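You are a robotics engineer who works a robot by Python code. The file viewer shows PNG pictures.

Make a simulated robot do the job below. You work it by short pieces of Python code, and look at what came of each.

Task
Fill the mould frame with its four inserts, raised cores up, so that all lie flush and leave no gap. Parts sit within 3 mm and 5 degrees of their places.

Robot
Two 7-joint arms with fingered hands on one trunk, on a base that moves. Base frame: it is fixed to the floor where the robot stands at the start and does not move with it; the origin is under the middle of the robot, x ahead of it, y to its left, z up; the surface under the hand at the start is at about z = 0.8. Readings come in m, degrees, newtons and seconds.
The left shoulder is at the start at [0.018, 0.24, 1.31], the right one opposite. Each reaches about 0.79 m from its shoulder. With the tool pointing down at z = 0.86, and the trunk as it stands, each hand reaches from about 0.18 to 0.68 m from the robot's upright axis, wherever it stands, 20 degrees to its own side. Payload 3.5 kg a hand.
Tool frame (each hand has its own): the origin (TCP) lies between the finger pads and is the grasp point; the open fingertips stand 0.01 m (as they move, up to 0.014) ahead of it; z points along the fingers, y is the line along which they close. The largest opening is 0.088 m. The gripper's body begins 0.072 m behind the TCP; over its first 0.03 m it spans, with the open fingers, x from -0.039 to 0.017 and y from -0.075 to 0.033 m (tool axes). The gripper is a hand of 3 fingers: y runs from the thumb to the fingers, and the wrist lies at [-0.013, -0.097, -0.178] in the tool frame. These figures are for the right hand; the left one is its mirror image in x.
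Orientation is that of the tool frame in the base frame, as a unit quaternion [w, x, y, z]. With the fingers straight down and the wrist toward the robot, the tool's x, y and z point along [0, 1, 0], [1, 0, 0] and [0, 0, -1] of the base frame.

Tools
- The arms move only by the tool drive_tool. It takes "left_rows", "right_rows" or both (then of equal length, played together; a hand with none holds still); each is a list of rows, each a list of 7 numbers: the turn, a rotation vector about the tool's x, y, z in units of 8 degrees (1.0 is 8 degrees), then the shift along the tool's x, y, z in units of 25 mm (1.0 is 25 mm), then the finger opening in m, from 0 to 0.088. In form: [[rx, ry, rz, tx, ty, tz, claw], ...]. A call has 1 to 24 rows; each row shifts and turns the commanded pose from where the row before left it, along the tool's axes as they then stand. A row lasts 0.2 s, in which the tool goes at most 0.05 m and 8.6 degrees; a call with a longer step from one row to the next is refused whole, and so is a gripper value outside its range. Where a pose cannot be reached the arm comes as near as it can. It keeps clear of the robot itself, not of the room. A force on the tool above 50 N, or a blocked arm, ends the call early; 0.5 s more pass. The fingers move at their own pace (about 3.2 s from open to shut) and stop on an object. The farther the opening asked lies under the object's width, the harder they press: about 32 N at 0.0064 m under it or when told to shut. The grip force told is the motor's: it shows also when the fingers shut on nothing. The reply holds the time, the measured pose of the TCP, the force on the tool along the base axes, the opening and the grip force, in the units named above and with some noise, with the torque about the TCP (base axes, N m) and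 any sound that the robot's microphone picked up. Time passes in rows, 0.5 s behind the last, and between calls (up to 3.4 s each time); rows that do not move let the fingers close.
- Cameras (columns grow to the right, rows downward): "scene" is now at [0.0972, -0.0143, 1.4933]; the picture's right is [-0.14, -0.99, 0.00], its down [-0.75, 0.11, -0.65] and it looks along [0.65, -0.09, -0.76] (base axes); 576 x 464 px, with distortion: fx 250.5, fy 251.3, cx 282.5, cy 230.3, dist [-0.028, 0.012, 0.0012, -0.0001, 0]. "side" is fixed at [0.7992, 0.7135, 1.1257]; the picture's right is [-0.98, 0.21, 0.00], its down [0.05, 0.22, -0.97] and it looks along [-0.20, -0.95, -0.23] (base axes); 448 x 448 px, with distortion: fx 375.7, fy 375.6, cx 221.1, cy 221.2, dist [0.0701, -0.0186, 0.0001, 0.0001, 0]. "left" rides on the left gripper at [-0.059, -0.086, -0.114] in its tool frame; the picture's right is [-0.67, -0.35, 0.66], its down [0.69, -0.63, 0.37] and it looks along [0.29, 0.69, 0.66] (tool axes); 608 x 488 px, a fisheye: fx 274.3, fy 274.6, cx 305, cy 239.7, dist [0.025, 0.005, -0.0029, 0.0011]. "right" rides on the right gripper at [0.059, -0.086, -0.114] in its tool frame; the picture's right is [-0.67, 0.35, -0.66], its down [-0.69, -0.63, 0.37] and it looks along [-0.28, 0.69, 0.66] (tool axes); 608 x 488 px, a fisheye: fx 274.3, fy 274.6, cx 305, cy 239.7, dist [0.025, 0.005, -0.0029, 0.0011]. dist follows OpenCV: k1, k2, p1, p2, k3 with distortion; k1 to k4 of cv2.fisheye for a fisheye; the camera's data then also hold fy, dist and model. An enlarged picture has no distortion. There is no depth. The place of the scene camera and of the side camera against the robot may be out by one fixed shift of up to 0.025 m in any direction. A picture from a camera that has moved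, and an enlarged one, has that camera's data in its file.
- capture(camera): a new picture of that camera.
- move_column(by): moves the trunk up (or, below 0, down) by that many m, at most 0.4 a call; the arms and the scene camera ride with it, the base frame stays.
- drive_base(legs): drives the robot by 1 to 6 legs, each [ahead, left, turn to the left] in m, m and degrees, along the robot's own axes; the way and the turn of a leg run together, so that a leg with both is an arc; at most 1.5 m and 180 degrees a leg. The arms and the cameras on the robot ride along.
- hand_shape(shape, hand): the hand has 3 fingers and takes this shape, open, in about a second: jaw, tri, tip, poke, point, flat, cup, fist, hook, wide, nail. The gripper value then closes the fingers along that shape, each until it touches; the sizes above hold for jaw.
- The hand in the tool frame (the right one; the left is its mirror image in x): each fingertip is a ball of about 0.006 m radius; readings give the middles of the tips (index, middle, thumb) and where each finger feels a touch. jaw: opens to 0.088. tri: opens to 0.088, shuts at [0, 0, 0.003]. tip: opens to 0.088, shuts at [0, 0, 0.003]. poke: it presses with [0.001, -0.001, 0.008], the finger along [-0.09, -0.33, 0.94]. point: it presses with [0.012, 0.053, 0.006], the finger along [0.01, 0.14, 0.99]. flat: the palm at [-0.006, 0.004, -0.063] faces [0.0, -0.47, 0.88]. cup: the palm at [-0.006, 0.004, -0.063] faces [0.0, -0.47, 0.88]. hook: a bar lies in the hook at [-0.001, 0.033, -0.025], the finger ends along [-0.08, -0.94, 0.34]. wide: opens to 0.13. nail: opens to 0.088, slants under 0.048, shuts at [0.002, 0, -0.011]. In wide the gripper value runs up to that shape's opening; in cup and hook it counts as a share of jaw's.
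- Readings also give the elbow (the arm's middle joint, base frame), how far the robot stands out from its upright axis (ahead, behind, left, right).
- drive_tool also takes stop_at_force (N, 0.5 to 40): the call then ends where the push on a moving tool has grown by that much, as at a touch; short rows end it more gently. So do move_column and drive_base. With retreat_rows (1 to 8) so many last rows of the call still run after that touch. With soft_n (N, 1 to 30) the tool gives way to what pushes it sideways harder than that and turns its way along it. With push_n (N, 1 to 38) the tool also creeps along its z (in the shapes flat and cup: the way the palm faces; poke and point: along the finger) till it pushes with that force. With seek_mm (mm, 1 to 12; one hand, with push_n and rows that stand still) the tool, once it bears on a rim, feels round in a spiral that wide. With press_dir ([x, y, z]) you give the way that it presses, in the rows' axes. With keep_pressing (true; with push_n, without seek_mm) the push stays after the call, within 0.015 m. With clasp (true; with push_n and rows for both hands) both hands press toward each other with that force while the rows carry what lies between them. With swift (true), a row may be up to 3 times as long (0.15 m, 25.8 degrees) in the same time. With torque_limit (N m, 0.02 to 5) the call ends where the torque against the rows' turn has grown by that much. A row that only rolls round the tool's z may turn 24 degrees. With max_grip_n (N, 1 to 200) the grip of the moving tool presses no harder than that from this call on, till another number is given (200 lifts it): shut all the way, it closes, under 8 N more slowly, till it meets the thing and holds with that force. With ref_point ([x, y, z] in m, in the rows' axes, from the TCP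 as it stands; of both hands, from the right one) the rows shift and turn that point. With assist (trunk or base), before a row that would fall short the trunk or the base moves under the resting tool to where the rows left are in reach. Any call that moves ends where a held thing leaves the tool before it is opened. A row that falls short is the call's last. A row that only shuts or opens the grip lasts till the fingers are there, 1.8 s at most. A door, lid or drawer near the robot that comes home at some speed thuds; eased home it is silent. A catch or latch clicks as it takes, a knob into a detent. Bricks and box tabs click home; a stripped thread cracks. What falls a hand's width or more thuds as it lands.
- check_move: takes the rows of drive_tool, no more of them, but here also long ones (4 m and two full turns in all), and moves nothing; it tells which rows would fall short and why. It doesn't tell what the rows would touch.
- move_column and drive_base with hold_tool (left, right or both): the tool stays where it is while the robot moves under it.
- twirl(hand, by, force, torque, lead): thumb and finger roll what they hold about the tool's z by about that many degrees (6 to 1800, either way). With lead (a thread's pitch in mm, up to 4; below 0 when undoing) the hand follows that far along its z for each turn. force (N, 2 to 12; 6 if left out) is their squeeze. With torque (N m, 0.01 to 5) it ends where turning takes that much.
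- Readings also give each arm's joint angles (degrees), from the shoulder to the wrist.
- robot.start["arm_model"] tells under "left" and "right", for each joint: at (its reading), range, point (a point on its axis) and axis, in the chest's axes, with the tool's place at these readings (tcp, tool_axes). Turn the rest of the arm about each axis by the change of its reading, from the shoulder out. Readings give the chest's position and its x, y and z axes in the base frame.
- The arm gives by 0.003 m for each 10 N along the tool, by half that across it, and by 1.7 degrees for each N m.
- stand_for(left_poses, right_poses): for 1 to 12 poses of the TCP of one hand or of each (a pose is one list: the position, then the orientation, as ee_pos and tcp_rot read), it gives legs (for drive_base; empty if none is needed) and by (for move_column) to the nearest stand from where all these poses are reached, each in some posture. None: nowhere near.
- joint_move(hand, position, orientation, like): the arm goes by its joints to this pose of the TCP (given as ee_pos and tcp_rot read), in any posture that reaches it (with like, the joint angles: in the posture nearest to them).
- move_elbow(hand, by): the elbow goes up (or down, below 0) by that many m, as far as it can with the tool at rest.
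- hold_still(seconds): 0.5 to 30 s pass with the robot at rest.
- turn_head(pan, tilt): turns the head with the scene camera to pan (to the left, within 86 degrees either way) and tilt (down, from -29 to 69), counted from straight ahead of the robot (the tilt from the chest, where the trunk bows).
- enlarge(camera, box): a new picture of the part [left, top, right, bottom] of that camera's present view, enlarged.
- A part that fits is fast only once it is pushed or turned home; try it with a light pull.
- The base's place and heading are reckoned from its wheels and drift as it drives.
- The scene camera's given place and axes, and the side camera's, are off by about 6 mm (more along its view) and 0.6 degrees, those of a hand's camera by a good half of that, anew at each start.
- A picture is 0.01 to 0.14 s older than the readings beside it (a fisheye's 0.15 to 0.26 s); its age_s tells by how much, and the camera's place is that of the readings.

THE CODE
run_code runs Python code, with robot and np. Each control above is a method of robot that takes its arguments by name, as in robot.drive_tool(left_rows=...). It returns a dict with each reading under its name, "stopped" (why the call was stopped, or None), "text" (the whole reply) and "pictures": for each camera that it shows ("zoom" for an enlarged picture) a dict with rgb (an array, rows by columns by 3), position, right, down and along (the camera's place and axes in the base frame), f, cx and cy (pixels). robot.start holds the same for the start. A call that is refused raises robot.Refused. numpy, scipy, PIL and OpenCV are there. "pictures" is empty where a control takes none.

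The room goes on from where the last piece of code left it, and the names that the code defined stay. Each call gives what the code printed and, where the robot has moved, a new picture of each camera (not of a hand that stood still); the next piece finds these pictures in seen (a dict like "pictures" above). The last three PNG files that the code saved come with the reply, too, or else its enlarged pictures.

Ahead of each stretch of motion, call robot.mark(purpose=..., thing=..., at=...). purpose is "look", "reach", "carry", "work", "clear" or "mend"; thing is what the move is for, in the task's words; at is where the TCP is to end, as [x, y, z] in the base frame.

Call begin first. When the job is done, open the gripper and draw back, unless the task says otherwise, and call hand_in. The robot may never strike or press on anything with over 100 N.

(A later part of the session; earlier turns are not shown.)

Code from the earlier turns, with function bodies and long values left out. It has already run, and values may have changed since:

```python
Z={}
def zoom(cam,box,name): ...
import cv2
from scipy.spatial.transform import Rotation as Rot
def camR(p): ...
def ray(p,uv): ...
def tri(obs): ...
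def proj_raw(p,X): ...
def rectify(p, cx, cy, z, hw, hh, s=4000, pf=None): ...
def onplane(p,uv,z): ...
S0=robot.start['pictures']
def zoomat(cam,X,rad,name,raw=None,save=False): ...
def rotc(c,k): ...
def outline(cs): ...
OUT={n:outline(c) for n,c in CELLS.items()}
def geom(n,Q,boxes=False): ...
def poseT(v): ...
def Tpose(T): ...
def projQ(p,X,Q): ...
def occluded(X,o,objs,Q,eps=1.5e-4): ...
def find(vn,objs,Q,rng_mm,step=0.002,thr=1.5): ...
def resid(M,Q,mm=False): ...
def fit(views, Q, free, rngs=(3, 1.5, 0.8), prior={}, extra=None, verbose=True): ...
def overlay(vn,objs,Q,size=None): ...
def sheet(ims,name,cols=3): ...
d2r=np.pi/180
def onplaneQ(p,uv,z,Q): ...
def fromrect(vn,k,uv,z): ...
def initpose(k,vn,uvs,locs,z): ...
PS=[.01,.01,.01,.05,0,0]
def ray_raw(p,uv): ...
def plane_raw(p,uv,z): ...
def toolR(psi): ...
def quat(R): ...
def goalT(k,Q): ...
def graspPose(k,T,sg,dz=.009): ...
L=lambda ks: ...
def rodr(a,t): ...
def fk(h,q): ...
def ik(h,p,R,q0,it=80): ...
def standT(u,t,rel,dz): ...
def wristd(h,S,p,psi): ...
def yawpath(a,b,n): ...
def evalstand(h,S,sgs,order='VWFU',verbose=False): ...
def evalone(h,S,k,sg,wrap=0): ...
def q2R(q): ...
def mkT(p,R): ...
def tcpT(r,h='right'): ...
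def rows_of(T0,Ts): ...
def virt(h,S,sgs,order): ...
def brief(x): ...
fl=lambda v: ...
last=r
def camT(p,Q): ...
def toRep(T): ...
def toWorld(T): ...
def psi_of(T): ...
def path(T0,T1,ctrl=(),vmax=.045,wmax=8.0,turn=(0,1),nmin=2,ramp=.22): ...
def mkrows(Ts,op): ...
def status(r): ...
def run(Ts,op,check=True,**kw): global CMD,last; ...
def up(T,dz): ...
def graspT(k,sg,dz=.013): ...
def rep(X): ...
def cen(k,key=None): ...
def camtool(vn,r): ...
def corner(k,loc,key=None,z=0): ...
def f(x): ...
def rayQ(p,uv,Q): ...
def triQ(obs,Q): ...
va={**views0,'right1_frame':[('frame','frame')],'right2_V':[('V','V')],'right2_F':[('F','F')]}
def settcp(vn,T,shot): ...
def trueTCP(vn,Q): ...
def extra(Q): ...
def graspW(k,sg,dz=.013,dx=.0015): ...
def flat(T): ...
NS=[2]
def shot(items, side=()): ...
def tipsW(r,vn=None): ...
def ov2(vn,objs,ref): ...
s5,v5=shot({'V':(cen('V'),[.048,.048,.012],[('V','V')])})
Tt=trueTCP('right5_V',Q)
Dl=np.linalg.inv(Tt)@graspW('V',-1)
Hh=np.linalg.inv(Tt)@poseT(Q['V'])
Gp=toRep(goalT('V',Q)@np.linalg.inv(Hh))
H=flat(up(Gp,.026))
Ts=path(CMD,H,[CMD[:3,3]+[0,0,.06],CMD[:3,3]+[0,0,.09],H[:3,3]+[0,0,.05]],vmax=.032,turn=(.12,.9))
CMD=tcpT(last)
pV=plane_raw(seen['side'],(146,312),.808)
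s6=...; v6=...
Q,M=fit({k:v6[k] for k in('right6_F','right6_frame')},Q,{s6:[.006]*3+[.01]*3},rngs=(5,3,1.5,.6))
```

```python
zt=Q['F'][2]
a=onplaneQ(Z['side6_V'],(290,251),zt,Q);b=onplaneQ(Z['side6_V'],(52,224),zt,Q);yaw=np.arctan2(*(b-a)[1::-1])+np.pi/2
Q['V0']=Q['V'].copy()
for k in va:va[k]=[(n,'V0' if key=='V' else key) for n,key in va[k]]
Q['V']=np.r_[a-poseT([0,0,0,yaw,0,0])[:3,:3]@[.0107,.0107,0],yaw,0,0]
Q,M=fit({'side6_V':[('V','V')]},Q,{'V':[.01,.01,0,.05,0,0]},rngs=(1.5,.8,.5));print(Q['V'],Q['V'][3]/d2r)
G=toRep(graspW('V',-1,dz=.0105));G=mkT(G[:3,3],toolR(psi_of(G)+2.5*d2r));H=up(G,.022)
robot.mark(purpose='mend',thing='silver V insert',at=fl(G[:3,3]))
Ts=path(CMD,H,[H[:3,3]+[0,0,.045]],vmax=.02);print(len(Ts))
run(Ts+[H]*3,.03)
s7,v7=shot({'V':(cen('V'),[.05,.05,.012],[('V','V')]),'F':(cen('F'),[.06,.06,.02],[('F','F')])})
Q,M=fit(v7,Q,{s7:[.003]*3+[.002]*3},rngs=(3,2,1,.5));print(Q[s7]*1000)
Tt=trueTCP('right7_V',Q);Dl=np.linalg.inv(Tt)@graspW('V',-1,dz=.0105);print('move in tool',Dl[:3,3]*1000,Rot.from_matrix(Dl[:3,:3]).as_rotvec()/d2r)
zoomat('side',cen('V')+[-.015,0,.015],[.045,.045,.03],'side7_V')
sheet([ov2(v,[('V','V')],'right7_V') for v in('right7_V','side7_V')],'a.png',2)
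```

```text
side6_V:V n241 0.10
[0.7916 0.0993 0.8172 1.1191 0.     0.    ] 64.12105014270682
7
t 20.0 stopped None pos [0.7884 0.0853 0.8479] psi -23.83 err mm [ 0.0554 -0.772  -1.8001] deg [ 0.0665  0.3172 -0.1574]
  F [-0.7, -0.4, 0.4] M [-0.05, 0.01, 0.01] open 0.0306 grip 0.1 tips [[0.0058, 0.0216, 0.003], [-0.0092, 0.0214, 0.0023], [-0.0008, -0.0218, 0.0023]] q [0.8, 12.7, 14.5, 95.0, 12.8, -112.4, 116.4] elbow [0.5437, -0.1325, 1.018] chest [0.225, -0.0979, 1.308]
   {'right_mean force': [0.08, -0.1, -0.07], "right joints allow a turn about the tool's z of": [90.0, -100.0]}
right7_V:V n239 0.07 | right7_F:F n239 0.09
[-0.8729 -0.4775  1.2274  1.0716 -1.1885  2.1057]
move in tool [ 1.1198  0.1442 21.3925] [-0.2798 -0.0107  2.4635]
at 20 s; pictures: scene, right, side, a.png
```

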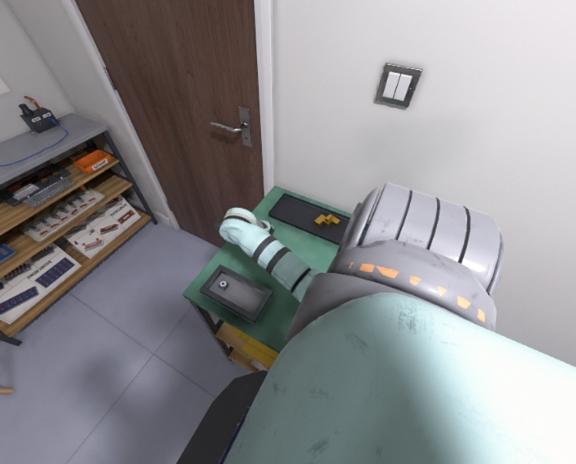

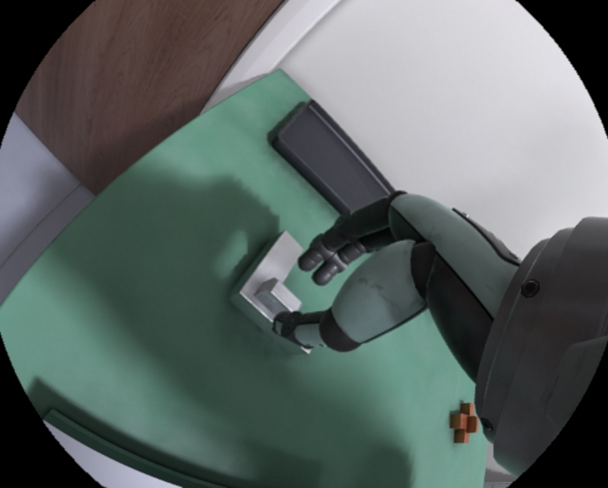

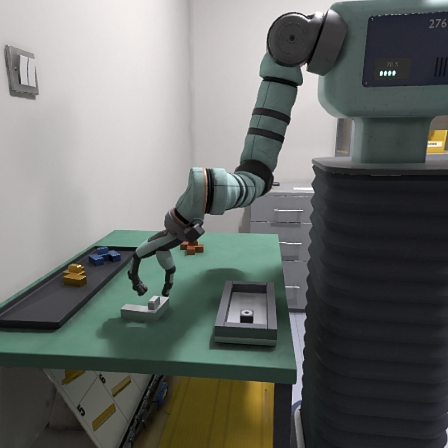

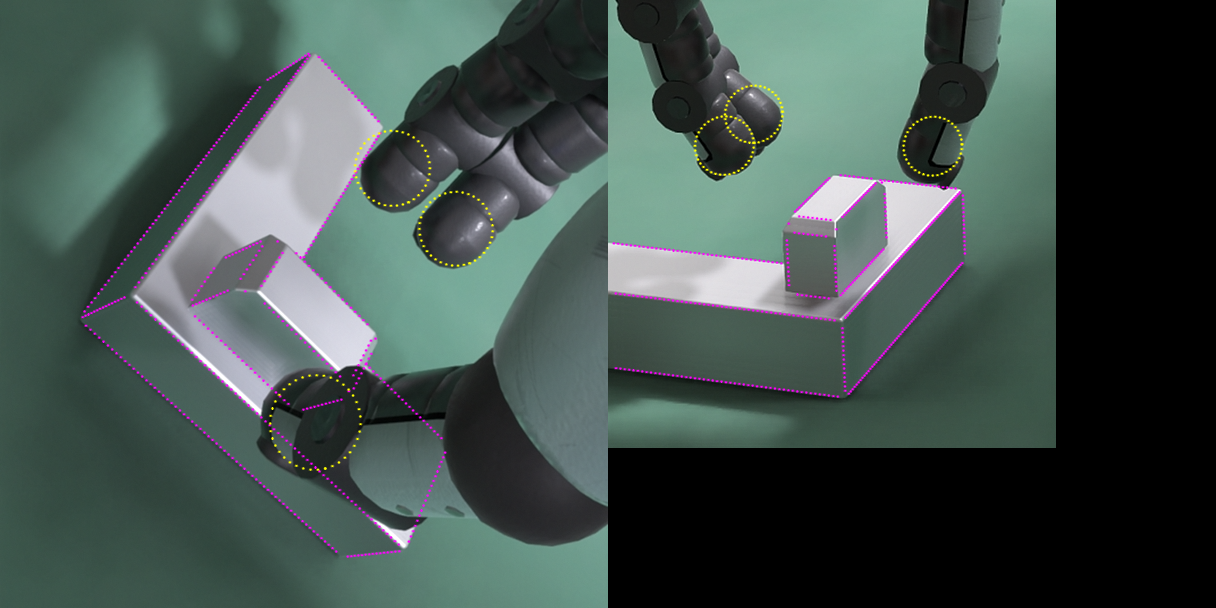

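```python
G=CMD.copy();G[:3,3]+=CMD[:3,:3]@(Dl[:3,3]+[-.001,.0005,.0005])
run(path(CMD,G,[G[:3,3]+[0,0,.015]],vmax=.009)+[G],.03,check=False)
run([G]*3,0.,check=False,max_grip_n=14)
def inhand(k,lift,side=True,show=True,key=None,rngs=(2.5,1.5,.8,.5)):
    Q[k]=Q[k].copy();Q[k][2]+=lift
    s,v=shot({k:(cen(k),[.05,.05,.014],[(k,k)])});vn=f'right{NS[0]}_{k}';settcp(vn,CMD,s)
    Q_,M=fit(v,Q,{k:[.01]*3+[.1]*3},rngs=rngs);Q.update(Q_)
    Hh=np.linalg.inv(trueTCP(vn,Q))@poseT(Q[k]);print(' in hand: core',(Hh@np.r_[Q['core'+k],0,1])[:3]*1000,'pose',Q[k][:3],Q[k][3:]/d2r)
    ims=[ov2(vn,[(k,k)],vn)]
    if side:
        zoomat('side',cen(k)+[0,0,.005],[.045,.045,.03],f'side{NS[0]}_{k}');ims.append(ov2(f'side{NS[0]}_{k}',[(k,k)],vn))
    return Hh,ims
Hh,i1=inhand('V',0)
H=up(G,.006);run([up(G,.003),H,H,H,H],0.,check=False)
Hh,i2=inhand('V',.006)
sheet(i1+i2,'a.png',2)
```

```text
t 21.1 stopped None pos [0.7882 0.0851 0.8277] psi -23.83 err mm [-0.7827 -0.8231 -0.1076] deg [ 0.1291  0.2213 -0.1574]
  F [0.0, 0.0, 1.1] M [-0.03, -0.02, -0.05] open 0.0305 grip 0.1 tips [[0.0058, 0.0216, 0.003], [-0.0092, 0.0214, 0.0023], [-0.0008, -0.0218, 0.0023]] q [0.7, 13.4, 13.1, 90.8, 11.1, -107.9, 117.2] elbow [0.5429, -0.1321, 1.0174] chest [0.2248, -0.0981, 1.308]
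   {'right_touch': [[0.0076, 0.0216, 0.0102], None, None], "right joints allow a turn about the tool's z of": [90.0, -100.0]}
t 23.3 stopped None pos [0.7878 0.0847 0.8273] psi -23.83 err mm [-1.1827 -1.2231 -0.5076] deg [ 0.1291  0.2213 -0.1574]
  F [-0.6, -2.0, 3.5] M [0.01, 0.01, -0.01] open 0.0088 grip 13.8 tips [[0.0052, 0.0089, 0.0038], [-0.0087, 0.009, 0.0031], [-0.0001, -0.0109, 0.0026]] q [0.6, 13.4, 13.1, 90.8, 11.1, -107.9, 117.2] elbow [0.5429, -0.1321, 1.0174] chest [0.2247, -0.0982, 1.308]
   {'right_mean force': [0.49, -0.36, 2.0], 'right_touch': [[0.0056, 0.0066, 0.0047], [-0.0095, 0.0059, 0.0035], [0.0003, -0.0077, 0.0022]], "right joints allow a turn about the tool's z of": [90.0, -100.0]}
right8_V:V n218 0.05
 in hand: core [ 0.0195 -0.481  10.6974] pose [0.7924 0.1007 0.8171] [64.0824 -0.0611 -0.2044]
t 24.4 stopped None pos [0.7887 0.0865 0.832 ] psi -23.83 err mm [-0.2827  0.5769 -1.8076] deg [ 0.0665  0.3172 -0.1574]
  F [0.0, 0.5, -5.2] M [-0.01, 0.01, 0.0] open 0.0079 grip 14.3 tips [[0.006, 0.0087, 0.0023], [-0.0087, 0.009, 0.0031], [0.0011, -0.0102, 0.0023]] q [0.6, 13.1, 13.5, 91.8, 11.4, -108.7, 116.8] elbow [0.544, -0.1342, 1.0168] chest [0.2237, -0.0984, 1.3086]
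   {'right_mean force': [0.24, -0.18, -2.94], 'right_touch': [[0.0056, 0.0065, 0.0036], [-0.009, 0.0048, 0.0034], [0.0003, -0.0067, 0.0021]], "right joints allow a turn about the tool's z of": [90.0, -100.0]}
right9_V:V n221 0.05
 in hand: core [ 0.3394 -0.6379 11.2691] pose [0.7922 0.1012 0.8225] [65.309   1.2561  2.6116]
at 24 s; pictures: scene, right, side, a.png
```

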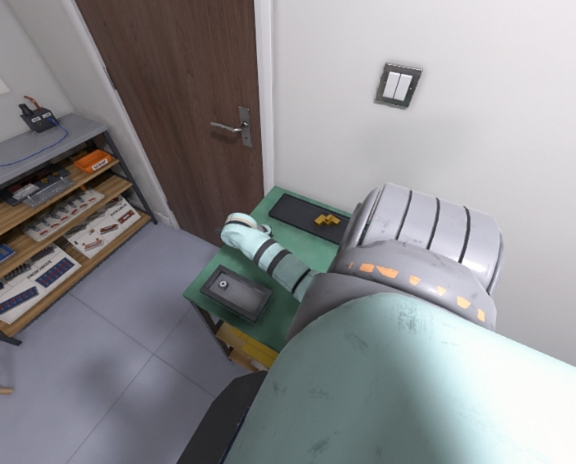

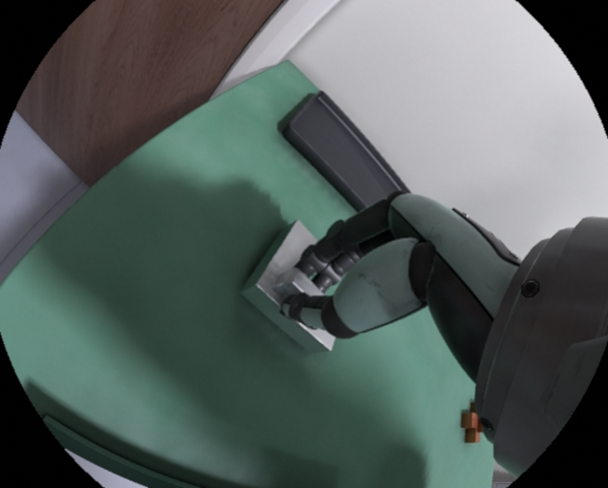

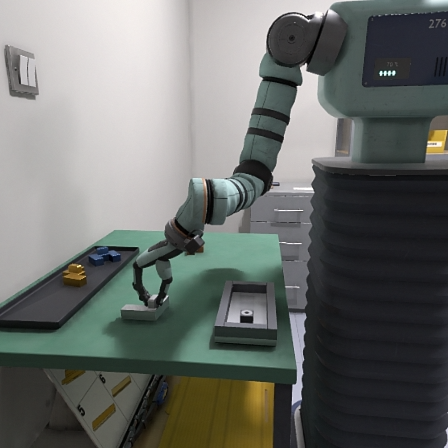

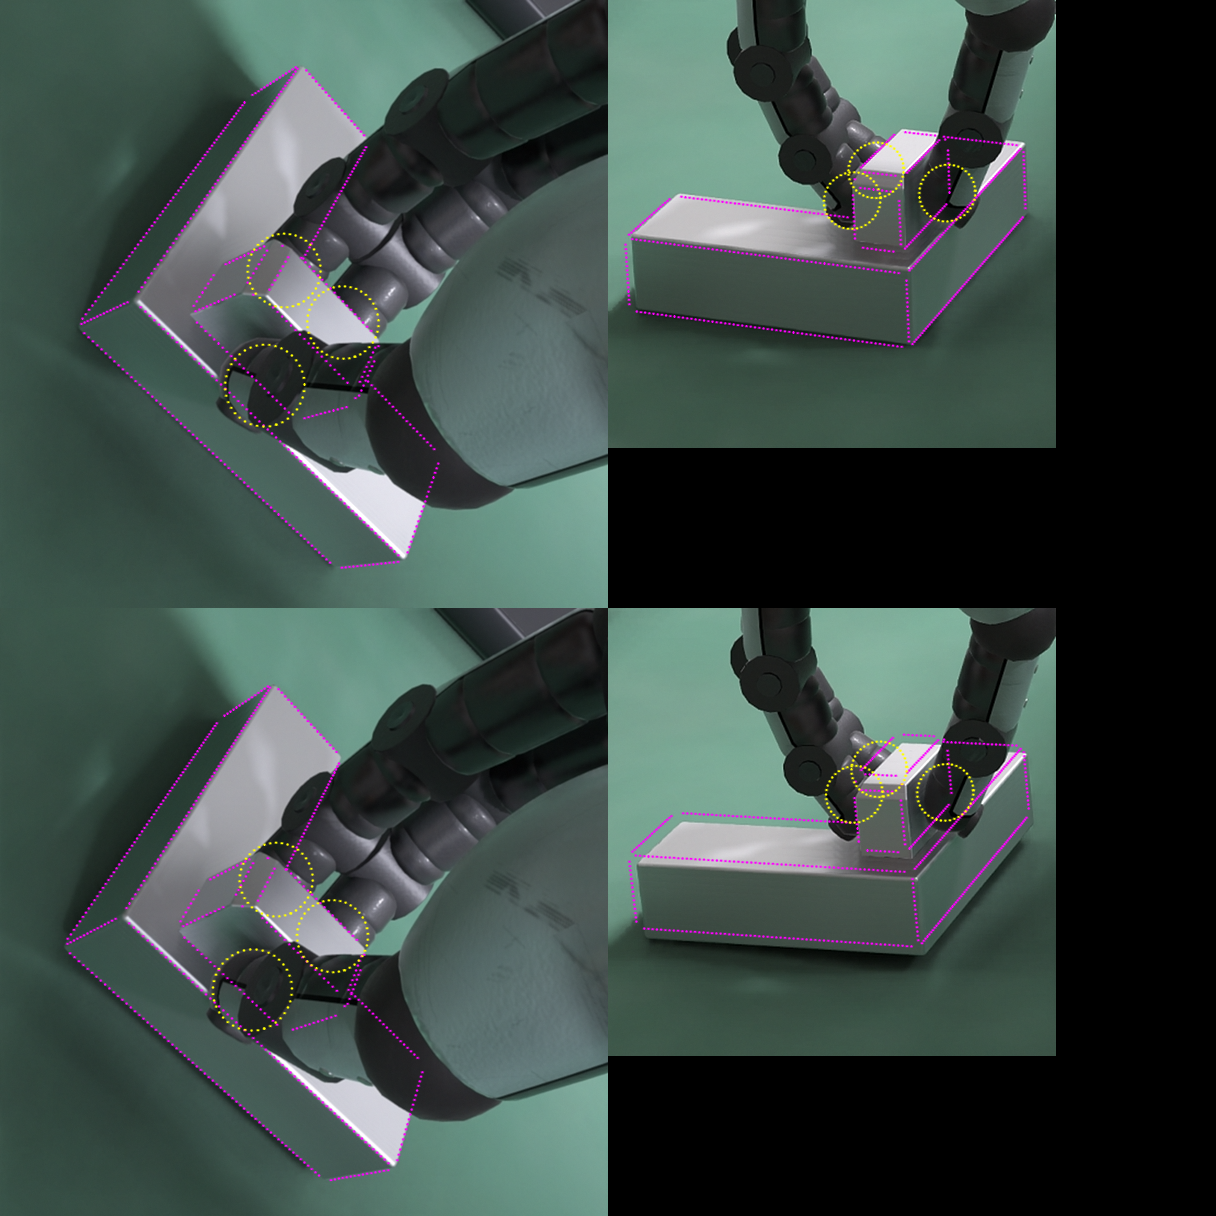

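```python
H2=up(H,.008);run([H,up(H,.002),up(H,.005),H2,H2,H2],0.,check=False,max_grip_n=32)
Hh,i1=inhand('V',.008,rngs=(4,2.5,1.5,.8,.5))
last=robot.hold_still(seconds=.8);status(last)
Hh,i2=inhand('V',0)
sheet(i1+i2,'a.png',2)
```

```text
t 25.7 stopped None pos [0.789  0.0859 0.8413] psi -23.83 err mm [ 0.0173 -0.0231 -0.5076] deg [ 0.0665  0.3172 -0.1574]
  F [-0.7, -0.2, -3.8] M [0.02, 0.07, -0.02] open 0.0058 grip 32.1 tips [[0.0049, 0.0092, 0.0025], [-0.008, 0.0091, 0.0028], [0.0001, -0.0092, 0.002]] q [0.8, 12.6, 14.4, 93.5, 11.8, -110.5, 116.1] elbow [0.538, -0.1324, 1.0176] chest [0.2237, -0.0984, 1.3086]
   {'right_mean force': [-0.44, -0.18, -4.18], 'right_touch': [[0.0048, 0.0064, 0.0027], [-0.0074, 0.0058, 0.0034], [-0.0001, -0.0059, 0.0024]], "right joints allow a turn about the tool's z of": [90.0, -100.0]}
right10_V:V n220 0.05
 in hand: core [-0.0836 -0.2935 11.0585] pose [0.7926 0.1005 0.8307] [64.1426  1.921   4.6991]
t 26.5 stopped None pos [0.789  0.086  0.8412] psi -23.83 err mm [ 0.0173  0.0769 -0.6076] deg [ 0.0665  0.3172 -0.1574]
  F [0.3, -0.3, -3.7] M [-0.02, 0.03, -0.02] open 0.0058 grip 31.8 tips [[0.0049, 0.0092, 0.0025], [-0.008, 0.0091, 0.0028], [0.0001, -0.0092, 0.002]] q [0.8, 12.6, 14.4, 93.5, 11.8, -110.5, 116.1] elbow [0.538, -0.1324, 1.0176] chest [0.2237, -0.0983, 1.3086]
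   {'right_mean force': [0.37, 0.05, -3.68], 'right_touch': [[0.005, 0.0065, 0.0022], [-0.0079, 0.0059, 0.0028], [0.0001, -0.0052, 0.002]]}
right11_V:V n223 0.05
 in hand: core [-0.0748 -0.307  11.0408] pose [0.7926 0.1005 0.8307] [64.1177  1.9084  4.7016]
at 27 s; pictures: scene, right, side, a.png
```

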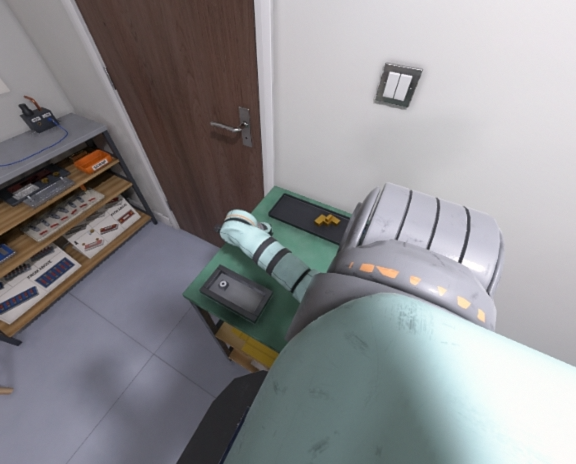

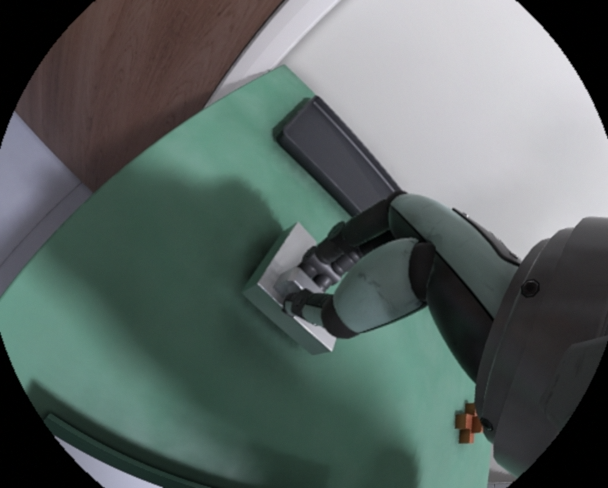

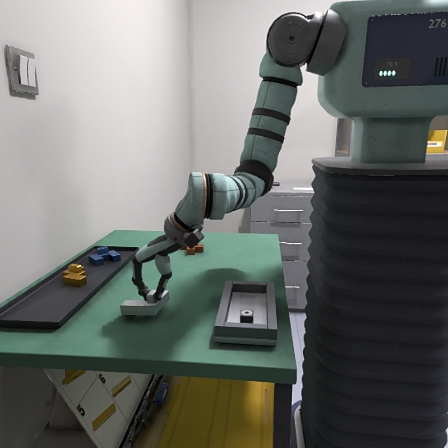

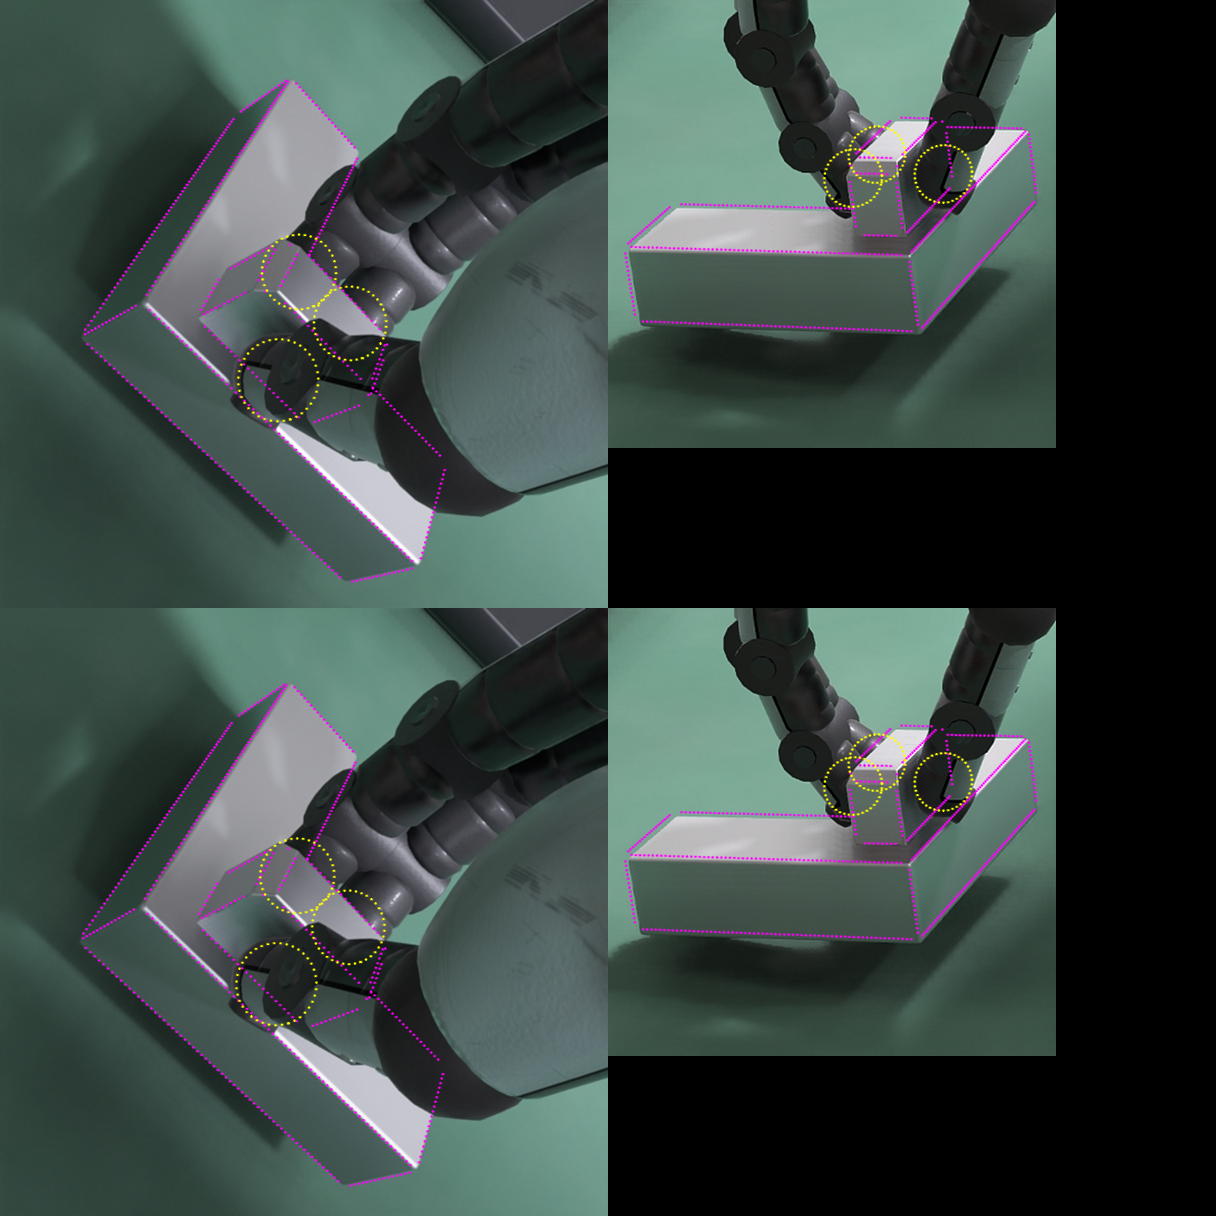

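```python
Gp=toRep(goalT('V',Q)@np.linalg.inv(Hh));H=up(Gp,.024)
robot.mark(purpose='carry',thing='silver V insert',at=fl(Gp[:3,3]))
Ts=path(CMD,H,[CMD[:3,3]+[-.01,.005,.04],H[:3,3]+[0.005,0,.018]],vmax=.016,turn=(0.05,.8),ramp=.3);print(len(Ts))
def lowest(k,T,Hh):
    E=geom(k,Q).reshape(-1,3);W=np.linalg.inv(poseT(Q['frame']))@toWorld(T)@Hh;X=E@W[:3,:3].T+W[:3,3];return X[:,0].min(),X[:,2].min()
print(np.array([lowest('V',T,Hh) for T in Ts]).T)
run(Ts+[H]*3,0.)
def measure(k,Hh,placed=(),rngs=(3,2,1,.5)):
    Q[k]=Tpose(toWorld(CMD)@Hh);objs=[(k,k),('frame','frame')]+[(p,p) for p in placed]
    Tf=poseT(Q['frame'])
    s,v=shot({k:(cen(k),[.05,.05,.014],objs),'fl':((Tf@[0,.05,-.005,1])[:3],[.062,.062,.012],objs),'fr':((Tf@[0,-.05,-.005,1])[:3],[.062,.062,.012],objs)})
    for vn in v:settcp(vn,CMD,s)
    vn=f'right{NS[0]}_{k}';sn=f'side{NS[0]}_{k}'
    zoomat('side',Q['frame'][:3]+[0,0,.008],[.068,.09,.028],sn)
    return s,v,vn,sn,objs
s,v,vn,sn,objs=measure('V',Hh)
sheet([overlay(x,objs,Q) for x in list(v)+[sn]],'a.png',2)
```

```text
19
[[ 0.1483  0.1464  0.142   0.1348  0.1246  0.1115  0.0976  0.0835  0.0693  0.0551  0.0408  0.0265  0.0123 -0.0018 -0.0136 -0.0227 -0.029  -0.0321 -0.0327]
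 [-0.0195 -0.0159 -0.0108 -0.0052  0.0001  0.005   0.0088  0.0117  0.014   0.0157  0.0168  0.0175  0.0175  0.0167  0.0151  0.013   0.0106  0.0081  0.0069]]
t 31.0 stopped None pos [0.6222 0.1826 0.8647] psi -15.88 err mm [ 1.0082 -0.0941  0.085 ] deg [ 0.1241  0.16   -0.071 ]
  F [-0.3, -0.6, -3.8] M [-0.01, 0.06, 0.04] open 0.0058 grip 32.4 tips [[0.0049, 0.0092, 0.0025], [-0.0095, 0.0083, 0.0032], [0.0009, -0.009, 0.0014]] q [5.2, 0.3, -9.5, 96.6, 5.5, -130.5, 137.0] elbow [0.4762, -0.0851, 1.011] chest [0.2244, -0.0985, 1.3076]
   {'right_mean force': [-0.15, -0.02, -3.59], 'right_touch': [[0.0054, 0.0064, 0.003], [-0.0075, 0.0048, 0.0033], [0.0004, -0.006, 0.0022]], "right joints allow a turn about the tool's z of": [20.0, -140.0]}
at 31 s; pictures: scene, right, side, a.png
```

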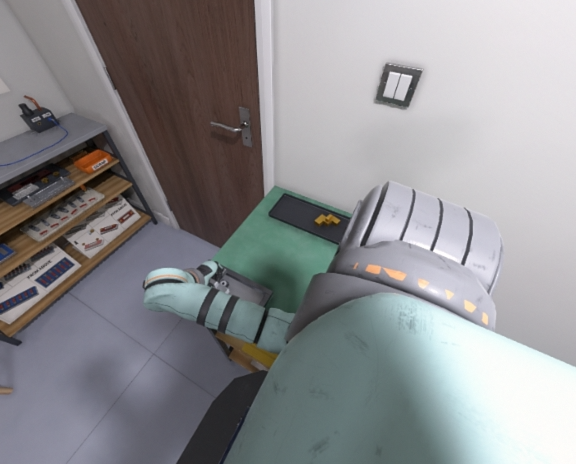

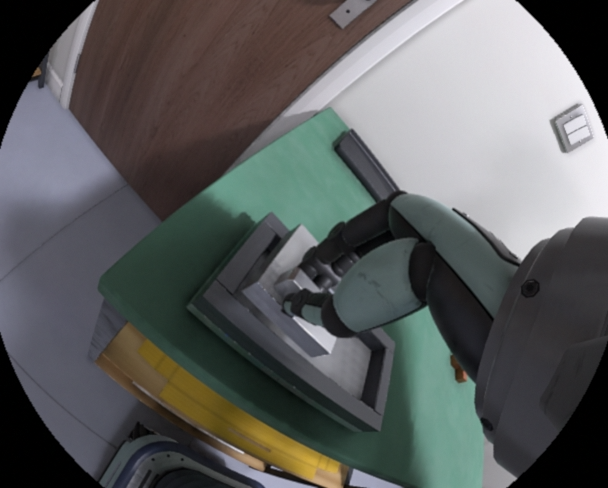

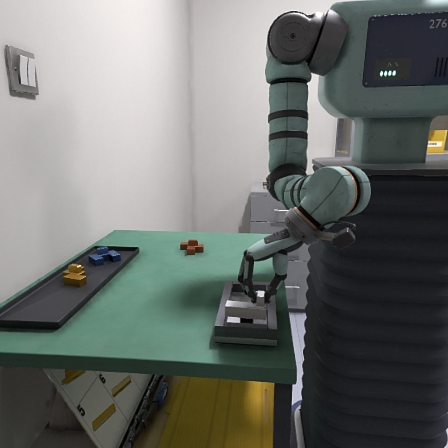

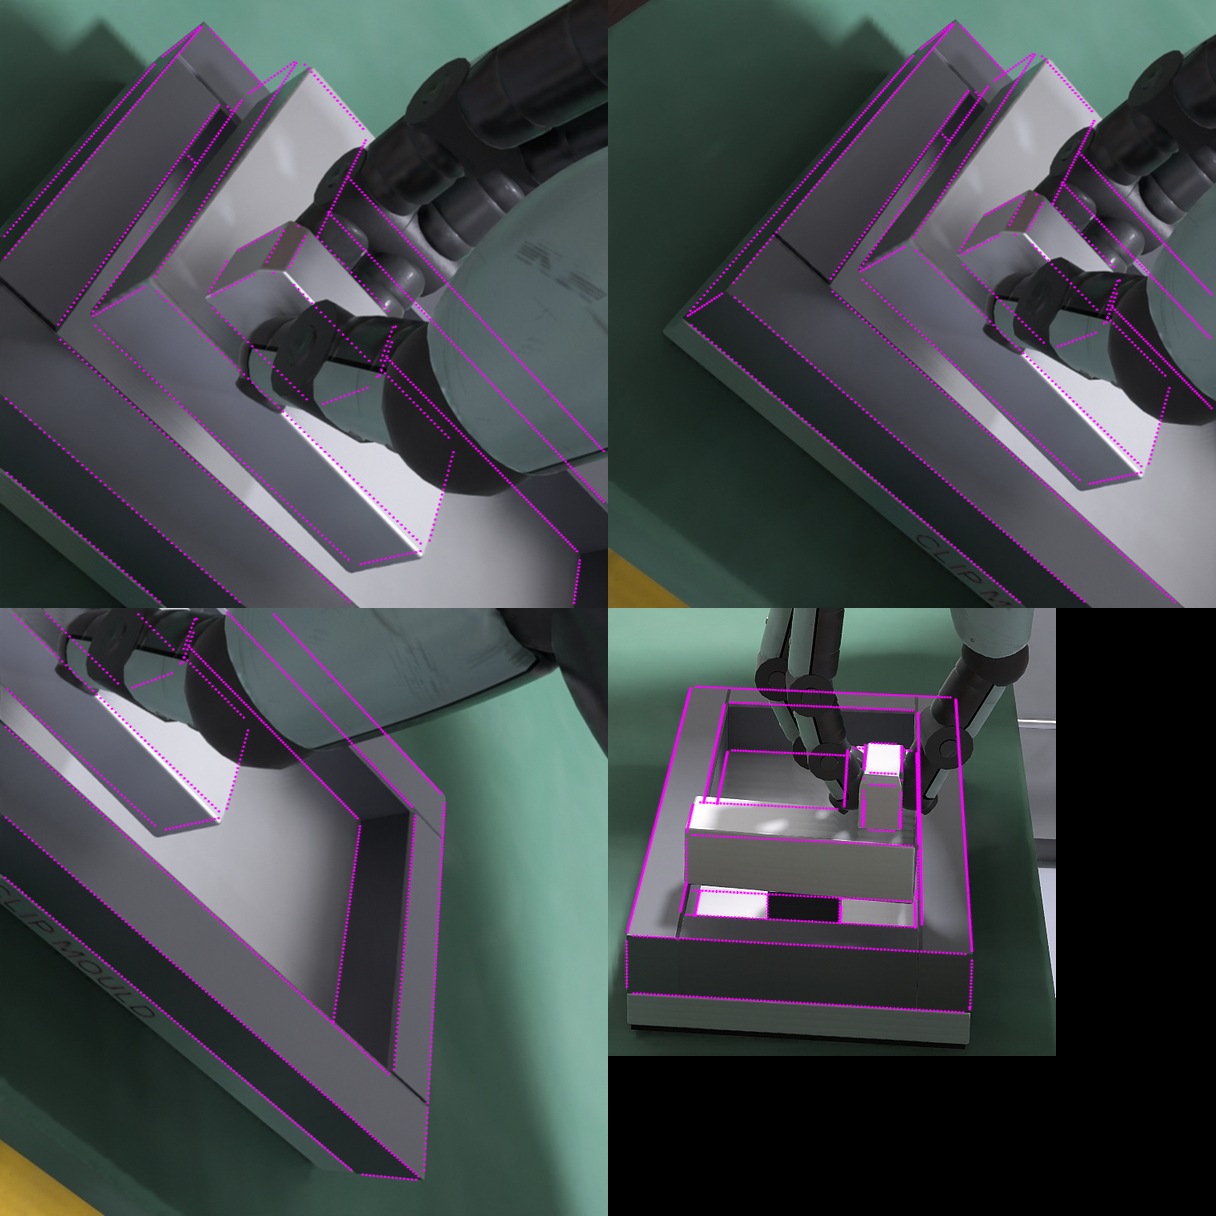

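```python
HM=np.zeros((488,608),np.uint8)
cv2.fillPoly(HM,[np.array([(280,302),(289,291),(305,287),(322,291),(312,280),(298,266),(306,246),(328,226),(345,219),(395,187),(470,209),(520,252),(545,232),(608,212),(608,488),(510,475),(474,422),(475,374),(438,333),(428,307),(387,325),(345,341),(323,332),(300,321),(282,317)])],1)
def addmask(vn,HMk=None):
    p=Z[vn];H_,W_=p['rgb'].shape[:2];u,v_=np.meshgrid(np.arange(W_),np.arange(H_))
    x=(u-p['cx'])/p['f'];y=(v_-p['cy'])/p['f'];r_=np.hypot(x,y)+1e-9;th=np.arctan(r_);k=S0['right']['dist'];td=th*(1+k[0]*th**2+k[1]*th**4+k[2]*th**6+k[3]*th**8)
    p['mask']=cv2.remap(HM if HMk is None else HMk,(274.3*td*x/r_+305).astype(np.float32),(274.6*td*y/r_+239.7).astype(np.float32),cv2.INTER_NEAREST)>0
def offs(k,Q):
    Tf=poseT(Q['frame']);Tg=goalT(k,Q);Tp=poseT(Q[k]);vv=OUT[k][0];c=np.r_[(vv.min(0)+vv.max(0))/2*.022,-.017,1]
    return Tf[:3,:3].T@((Tp@c)-(Tg@c))[:3]*1000,Tf[:3,:3].T@Rot.from_matrix(Tp[:3,:3]@Tg[:3,:3].T).as_rotvec()/d2r
for x in v:addmask(x)
Qa,M=fit(v,Q,{s:[.003]*3+[.005]*3,'V':[.005]*3+[.05]*3},rngs=(1.5,.8,.5,.4));print('hand only',offs('V',Qa),Qa[s]*1000)
Qb,M=fit({**v,sn:objs},Qa,{s:[.003]*3+[.005]*3,'V':[.005]*3+[.05]*3},rngs=(.8,.5,.4));print('hand+side',offs('V',Qb),Qb[s]*1000)
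vv={**v,sn:objs,**{k:va[k] for k in va if 'frame' in k}}
Qc,M=fit(vv,Qb,{s:[.003]*3+[.005]*3,'V':[.005]*3+[.05]*3,'dim':[0,.001,.001,.001,.001,.001,.001],'fdim':.001,'coreV':.001,'frame':PS},rngs=(.5,.4,.4));print('free dims',offs('V',Qc),Qc['dim']*1000,Qc['fdim']*1000,Qc['coreV']*1000,Qc['frame']-Q['frame'])
sheet([overlay(x,objs,Qc) for x in list(v)+[sn]],'a.png',2)
```

```text
right12_V:V n177 0.07 | right12_V:frame n226 0.06 | right12_fl:V n181 0.07 | right12_fl:frame n299 0.05 | right12_fr:V n57 0.05 | right12_fr:frame n339 0.06
hand only (array([-0.0859, -1.6426, 23.6268]), array([-0.3468, -0.6722, -2.9478])) [ 0.3384 -0.2657 -0.4128 -0.0995  0.9428 -1.2478]
right12_V:V n170 0.05 | right12_V:frame n226 0.05 | right12_fl:V n180 0.06 | right12_fl:frame n299 0.05 | right12_fr:V n57 0.05 | right12_fr:frame n339 0.06 | side12_V:V n228 0.22 | side12_V:frame n533 0.07
hand+side (array([-0.5649, -1.4867, 24.1783]), array([-0.3913, -0.608 , -2.9074])) [ 0.1941 -0.372  -0.2215  0.665   0.8083 -0.7064]
right12_V:V n183 0.06 | right12_V:frame n226 0.07 | right12_fl:V n188 0.05 | right12_fl:frame n299 0.07 | right12_fr:V n56 0.05 | right12_fr:frame n339 0.06 | side12_V:V n223 0.13 | side12_V:frame n536 0.07 | scene0_frame:frame n733 0.13 | side0_frame:frame n727 0.08 | left0_frame:frame n789 0.12 | right0_frame:frame n781 0.14 | right1_frame:frame n541 0.11
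free dims (array([-0.6294, -1.337 , 24.3143]), array([-0.389 , -0.8809, -2.9007])) [21.9987  0.5112 17.4146 26.2437 10.6834 16.0618  2.4803] [14.8145  0.1115 17.7909  1.1534  0.3188] [-11.3399   0.1954] [-0.      0.      0.      0.0003  0.      0.    ]
at 31 s; pictures: a.png
```

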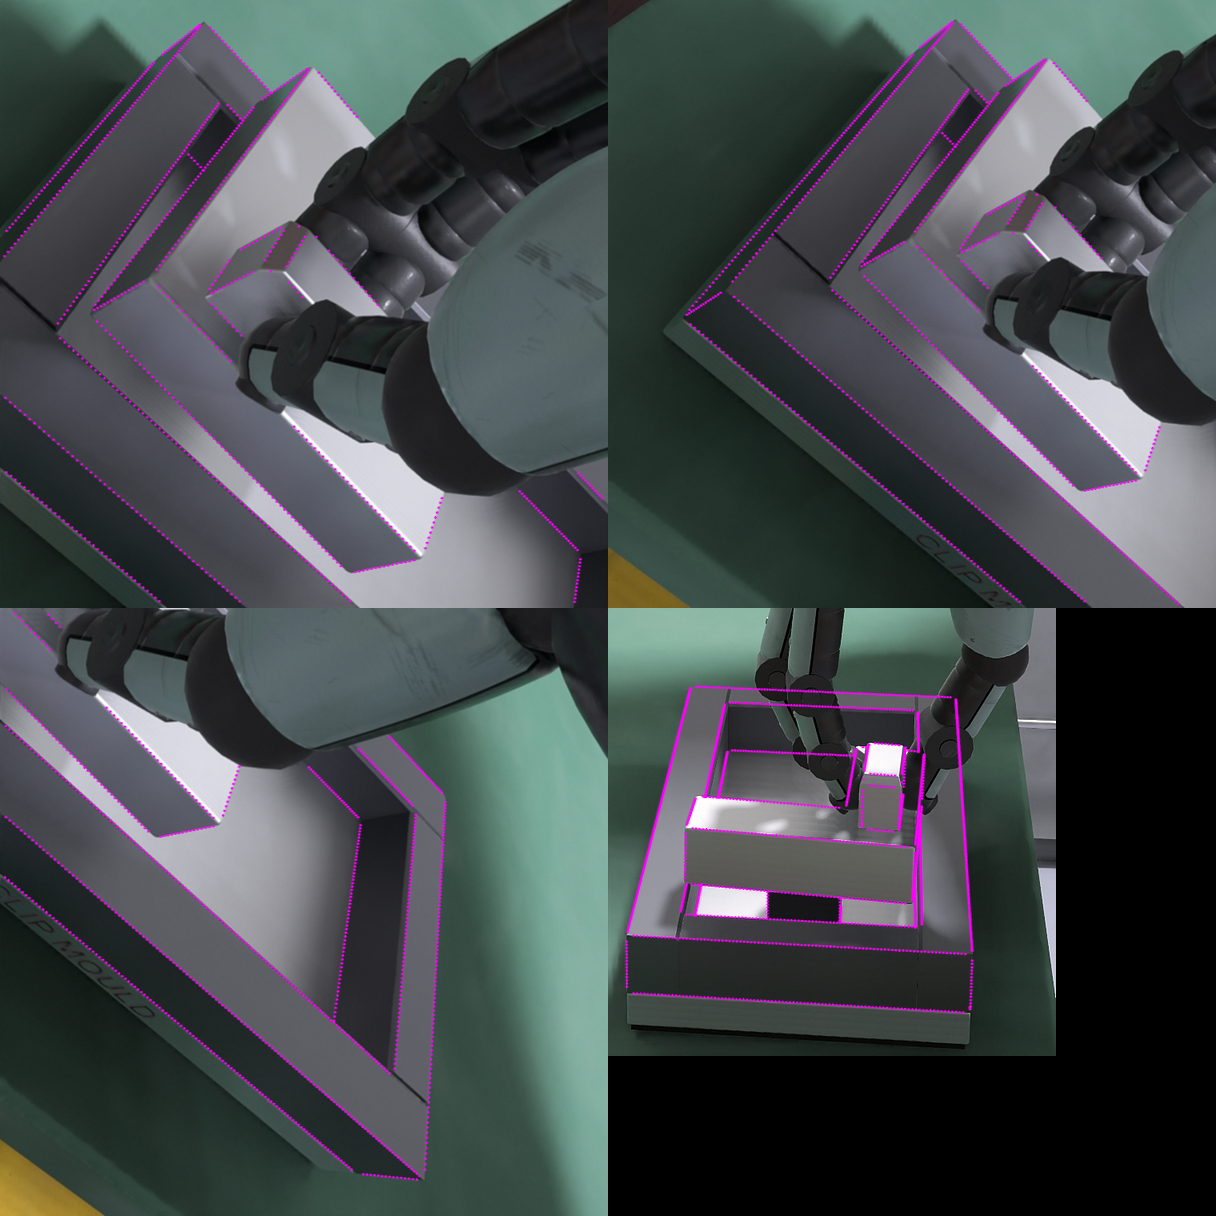

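```python
Q=Qc
def target(k,vn,bias=(0,0)):
    Hh=np.linalg.inv(trueTCP(vn,Q))@poseT(Q[k]);Tg=goalT(k,Q);Tg[:3,3]+=poseT(Q['frame'])[:3,:3]@[bias[0],bias[1],0]
    return CMD@np.linalg.inv(trueTCP(vn,Q))@Tg@np.linalg.inv(Hh),Hh
Gp,Hh=target('V',vn)
Ts=path(CMD,up(Gp,.0205),nmin=3)+[up(Gp,z) for z in(.018,.015,.011,.007,.003,0,-.0012)]
run(Ts,0.,stop_at_force=4.5);print(last['text'][-300:])
```

```text
t 33.2 stopped None pos [0.6222 0.1827 0.8392] psi -12.93 err mm [ 0.5337  0.1359 -0.3203] deg [-0.095  -0.1073 -0.0011]
  F [0.5, -2.3, 0.3] M [-0.01, 0.03, -0.03] open 0.0057 grip 32.2 tips [[0.0049, 0.0092, 0.0025], [-0.0086, 0.0083, 0.0031], [0.0009, -0.009, 0.0014]] q [4.5, 4.1, -13.0, 93.5, 7.1, -125.0, 137.5] elbow [0.4957, -0.0932, 1.0115] chest [0.2232, -0.0993, 1.3082]
   {'right_touch': [[0.0049, 0.0057, 0.0029], [-0.0072, 0.0048, 0.002], [-0.0005, -0.0069, 0.0018]], "right joints allow a turn about the tool's z of": [30.0, -140.0]}
140.0]
trunk travel left (down, up): [-0.383, 0.072]
robot x, y, heading: [0.2296, -0.0749, 72.0]
stands out: [0.448, 0.262, 0.301, 0.335]
chest position: [0.2232, -0.0993, 1.3082]
chest axes: [[0.309, 0.9509, -0.0161], [-0.951, 0.309, 0.0006], [0.0055, 0.0151, 0.9999]]
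head pan, tilt: [-61.9, 49.9]
at 33 s; pictures: scene, right, side
```

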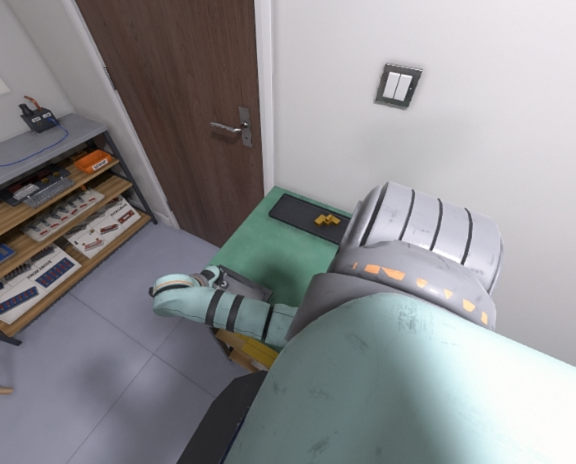

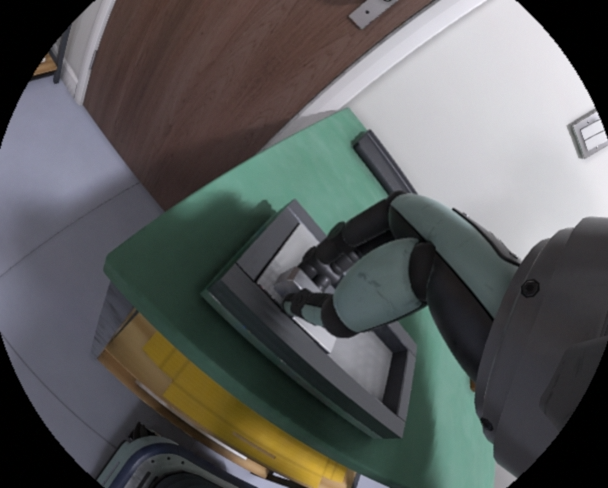

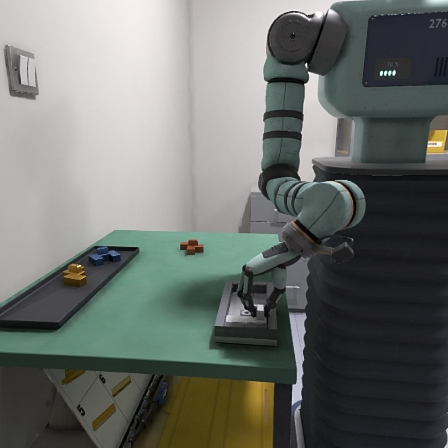

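```python
Q['V']=Tpose(goalT('V',Q))
def release(thing,h=.03):
    T=CMD.copy();robot.mark(purpose='clear',thing=thing,at=fl(up(T,h)[:3,3]))
    run([T]+[up(T,h*z) for z in(.1,.35,.7,1)],[.018,.024,.03,.03,.03],check=False)
def pregrasp(k,sg,dx):
    G=toRep(graspW(k,sg,dz=.0105,dx=dx));return mkT(G[:3,3],toolR(psi_of(G)+2.0*d2r))
release('silver V insert')
G=pregrasp('W',1,.0025);H=up(G,.022)
robot.mark(purpose='reach',thing='gold W insert',at=fl(G[:3,3]))
Ts=path(CMD,H,[CMD[:3,3]+[0.01,-.01,.04],H[:3,3]+[-.01,.01,.06]]);print(len(Ts))
run(Ts+[H]*2,.03)
s,v=shot({'W':(cen('W'),[.05,.05,.012],[('W','W')])});vn=list(v)[0];settcp(vn,CMD,s)
Q,M=fit(v,Q,{s:[.003]*3+[.002]*3},rngs=(3,2,1,.5));print(Q[s]*1000)
Tt=trueTCP(vn,Q);Dl=np.linalg.inv(Tt)@graspW('W',1,dz=.0105,dx=.0025);print('move in tool',Dl[:3,3]*1000,Rot.from_matrix(Dl[:3,:3]).as_rotvec()/d2r)
zoomat('side',cen('W')+[0,0,.015],[.045,.045,.03],'sideW');zoomat('scene',[0.624,0.124,0.825],[0.08,0.11,0.018],'sceneF1');zoomat('side',Q['frame'][:3],[.068,.09,.028],'sideF1')
o=[('frame','frame'),('V','V')]
Q,M=fit({'sideF1':o},Q,{'V':[.002]*3+[.02]*3},rngs=(1,.5,.4));print(offs('V',Q))
sheet([ov2(x,[('W','W')],vn) for x in(vn,'sideW')]+[Z['sceneF1']['rgb'],Z['sideF1']['rgb']],'a.png',2)
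```

```text
t 35.3 stopped None pos [0.6224 0.1835 0.8694] psi -12.86 err mm [ 0.7337  0.9359 -0.1203] deg [-0.098  -0.1105  0.0702]
  F [0.0, 1.0, 1.6] M [0.0, 0.03, 0.0] open 0.0308 grip 0.1 tips [[0.0046, 0.0206, 0.0033], [-0.0094, 0.0206, 0.0029], [0.0003, -0.0221, 0.0016]] q [4.3, 1.9, -10.6, 99.0, 7.0, -129.7, 134.6] elbow [0.482, -0.0914, 1.0096] chest [0.2227, -0.0991, 1.3082]
   {"right joints allow a turn about the tool's z of": [20.0, -130.0]}
14
t 38.7 stopped None pos [ 0.9491 -0.1179  0.8521] psi 58.68 err mm [ 0.7808 -0.1908 -1.1041] deg [-0.0793  0.1413  0.0881]
  F [-0.1, 0.0, -0.5] M [-0.01, -0.01, 0.03] open 0.0308 grip 0.0 tips [[0.0046, 0.0206, 0.0033], [-0.0094, 0.0206, 0.0029], [0.0003, -0.0221, 0.0016]] q [-15.0, 85.1, -49.1, 63.5, 25.5, 24.8, 59.0] elbow [0.7404, -0.25, 1.2632] chest [0.2248, -0.0997, 1.3069]
   {'right_mean force': [0.11, -0.08, -0.29], "right joints allow a turn about the tool's z of": [170.0, -40.0]}
right13_W:W n135 0.13
[ 2.8525  0.3722 -2.4579 -0.252   0.3514  0.8309]
move in tool [ 2.1472 -1.8022 19.4979] [-0.023  -0.0093  2.0476]
sideF1:frame n700 0.07 | sideF1:V n170 0.09
(array([ 0.4098,  0.6644, -0.0217]), array([ 0.24  , -0.135 ,  0.4538]))
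at 39 s; pictures: scene, right, side, a.png
```

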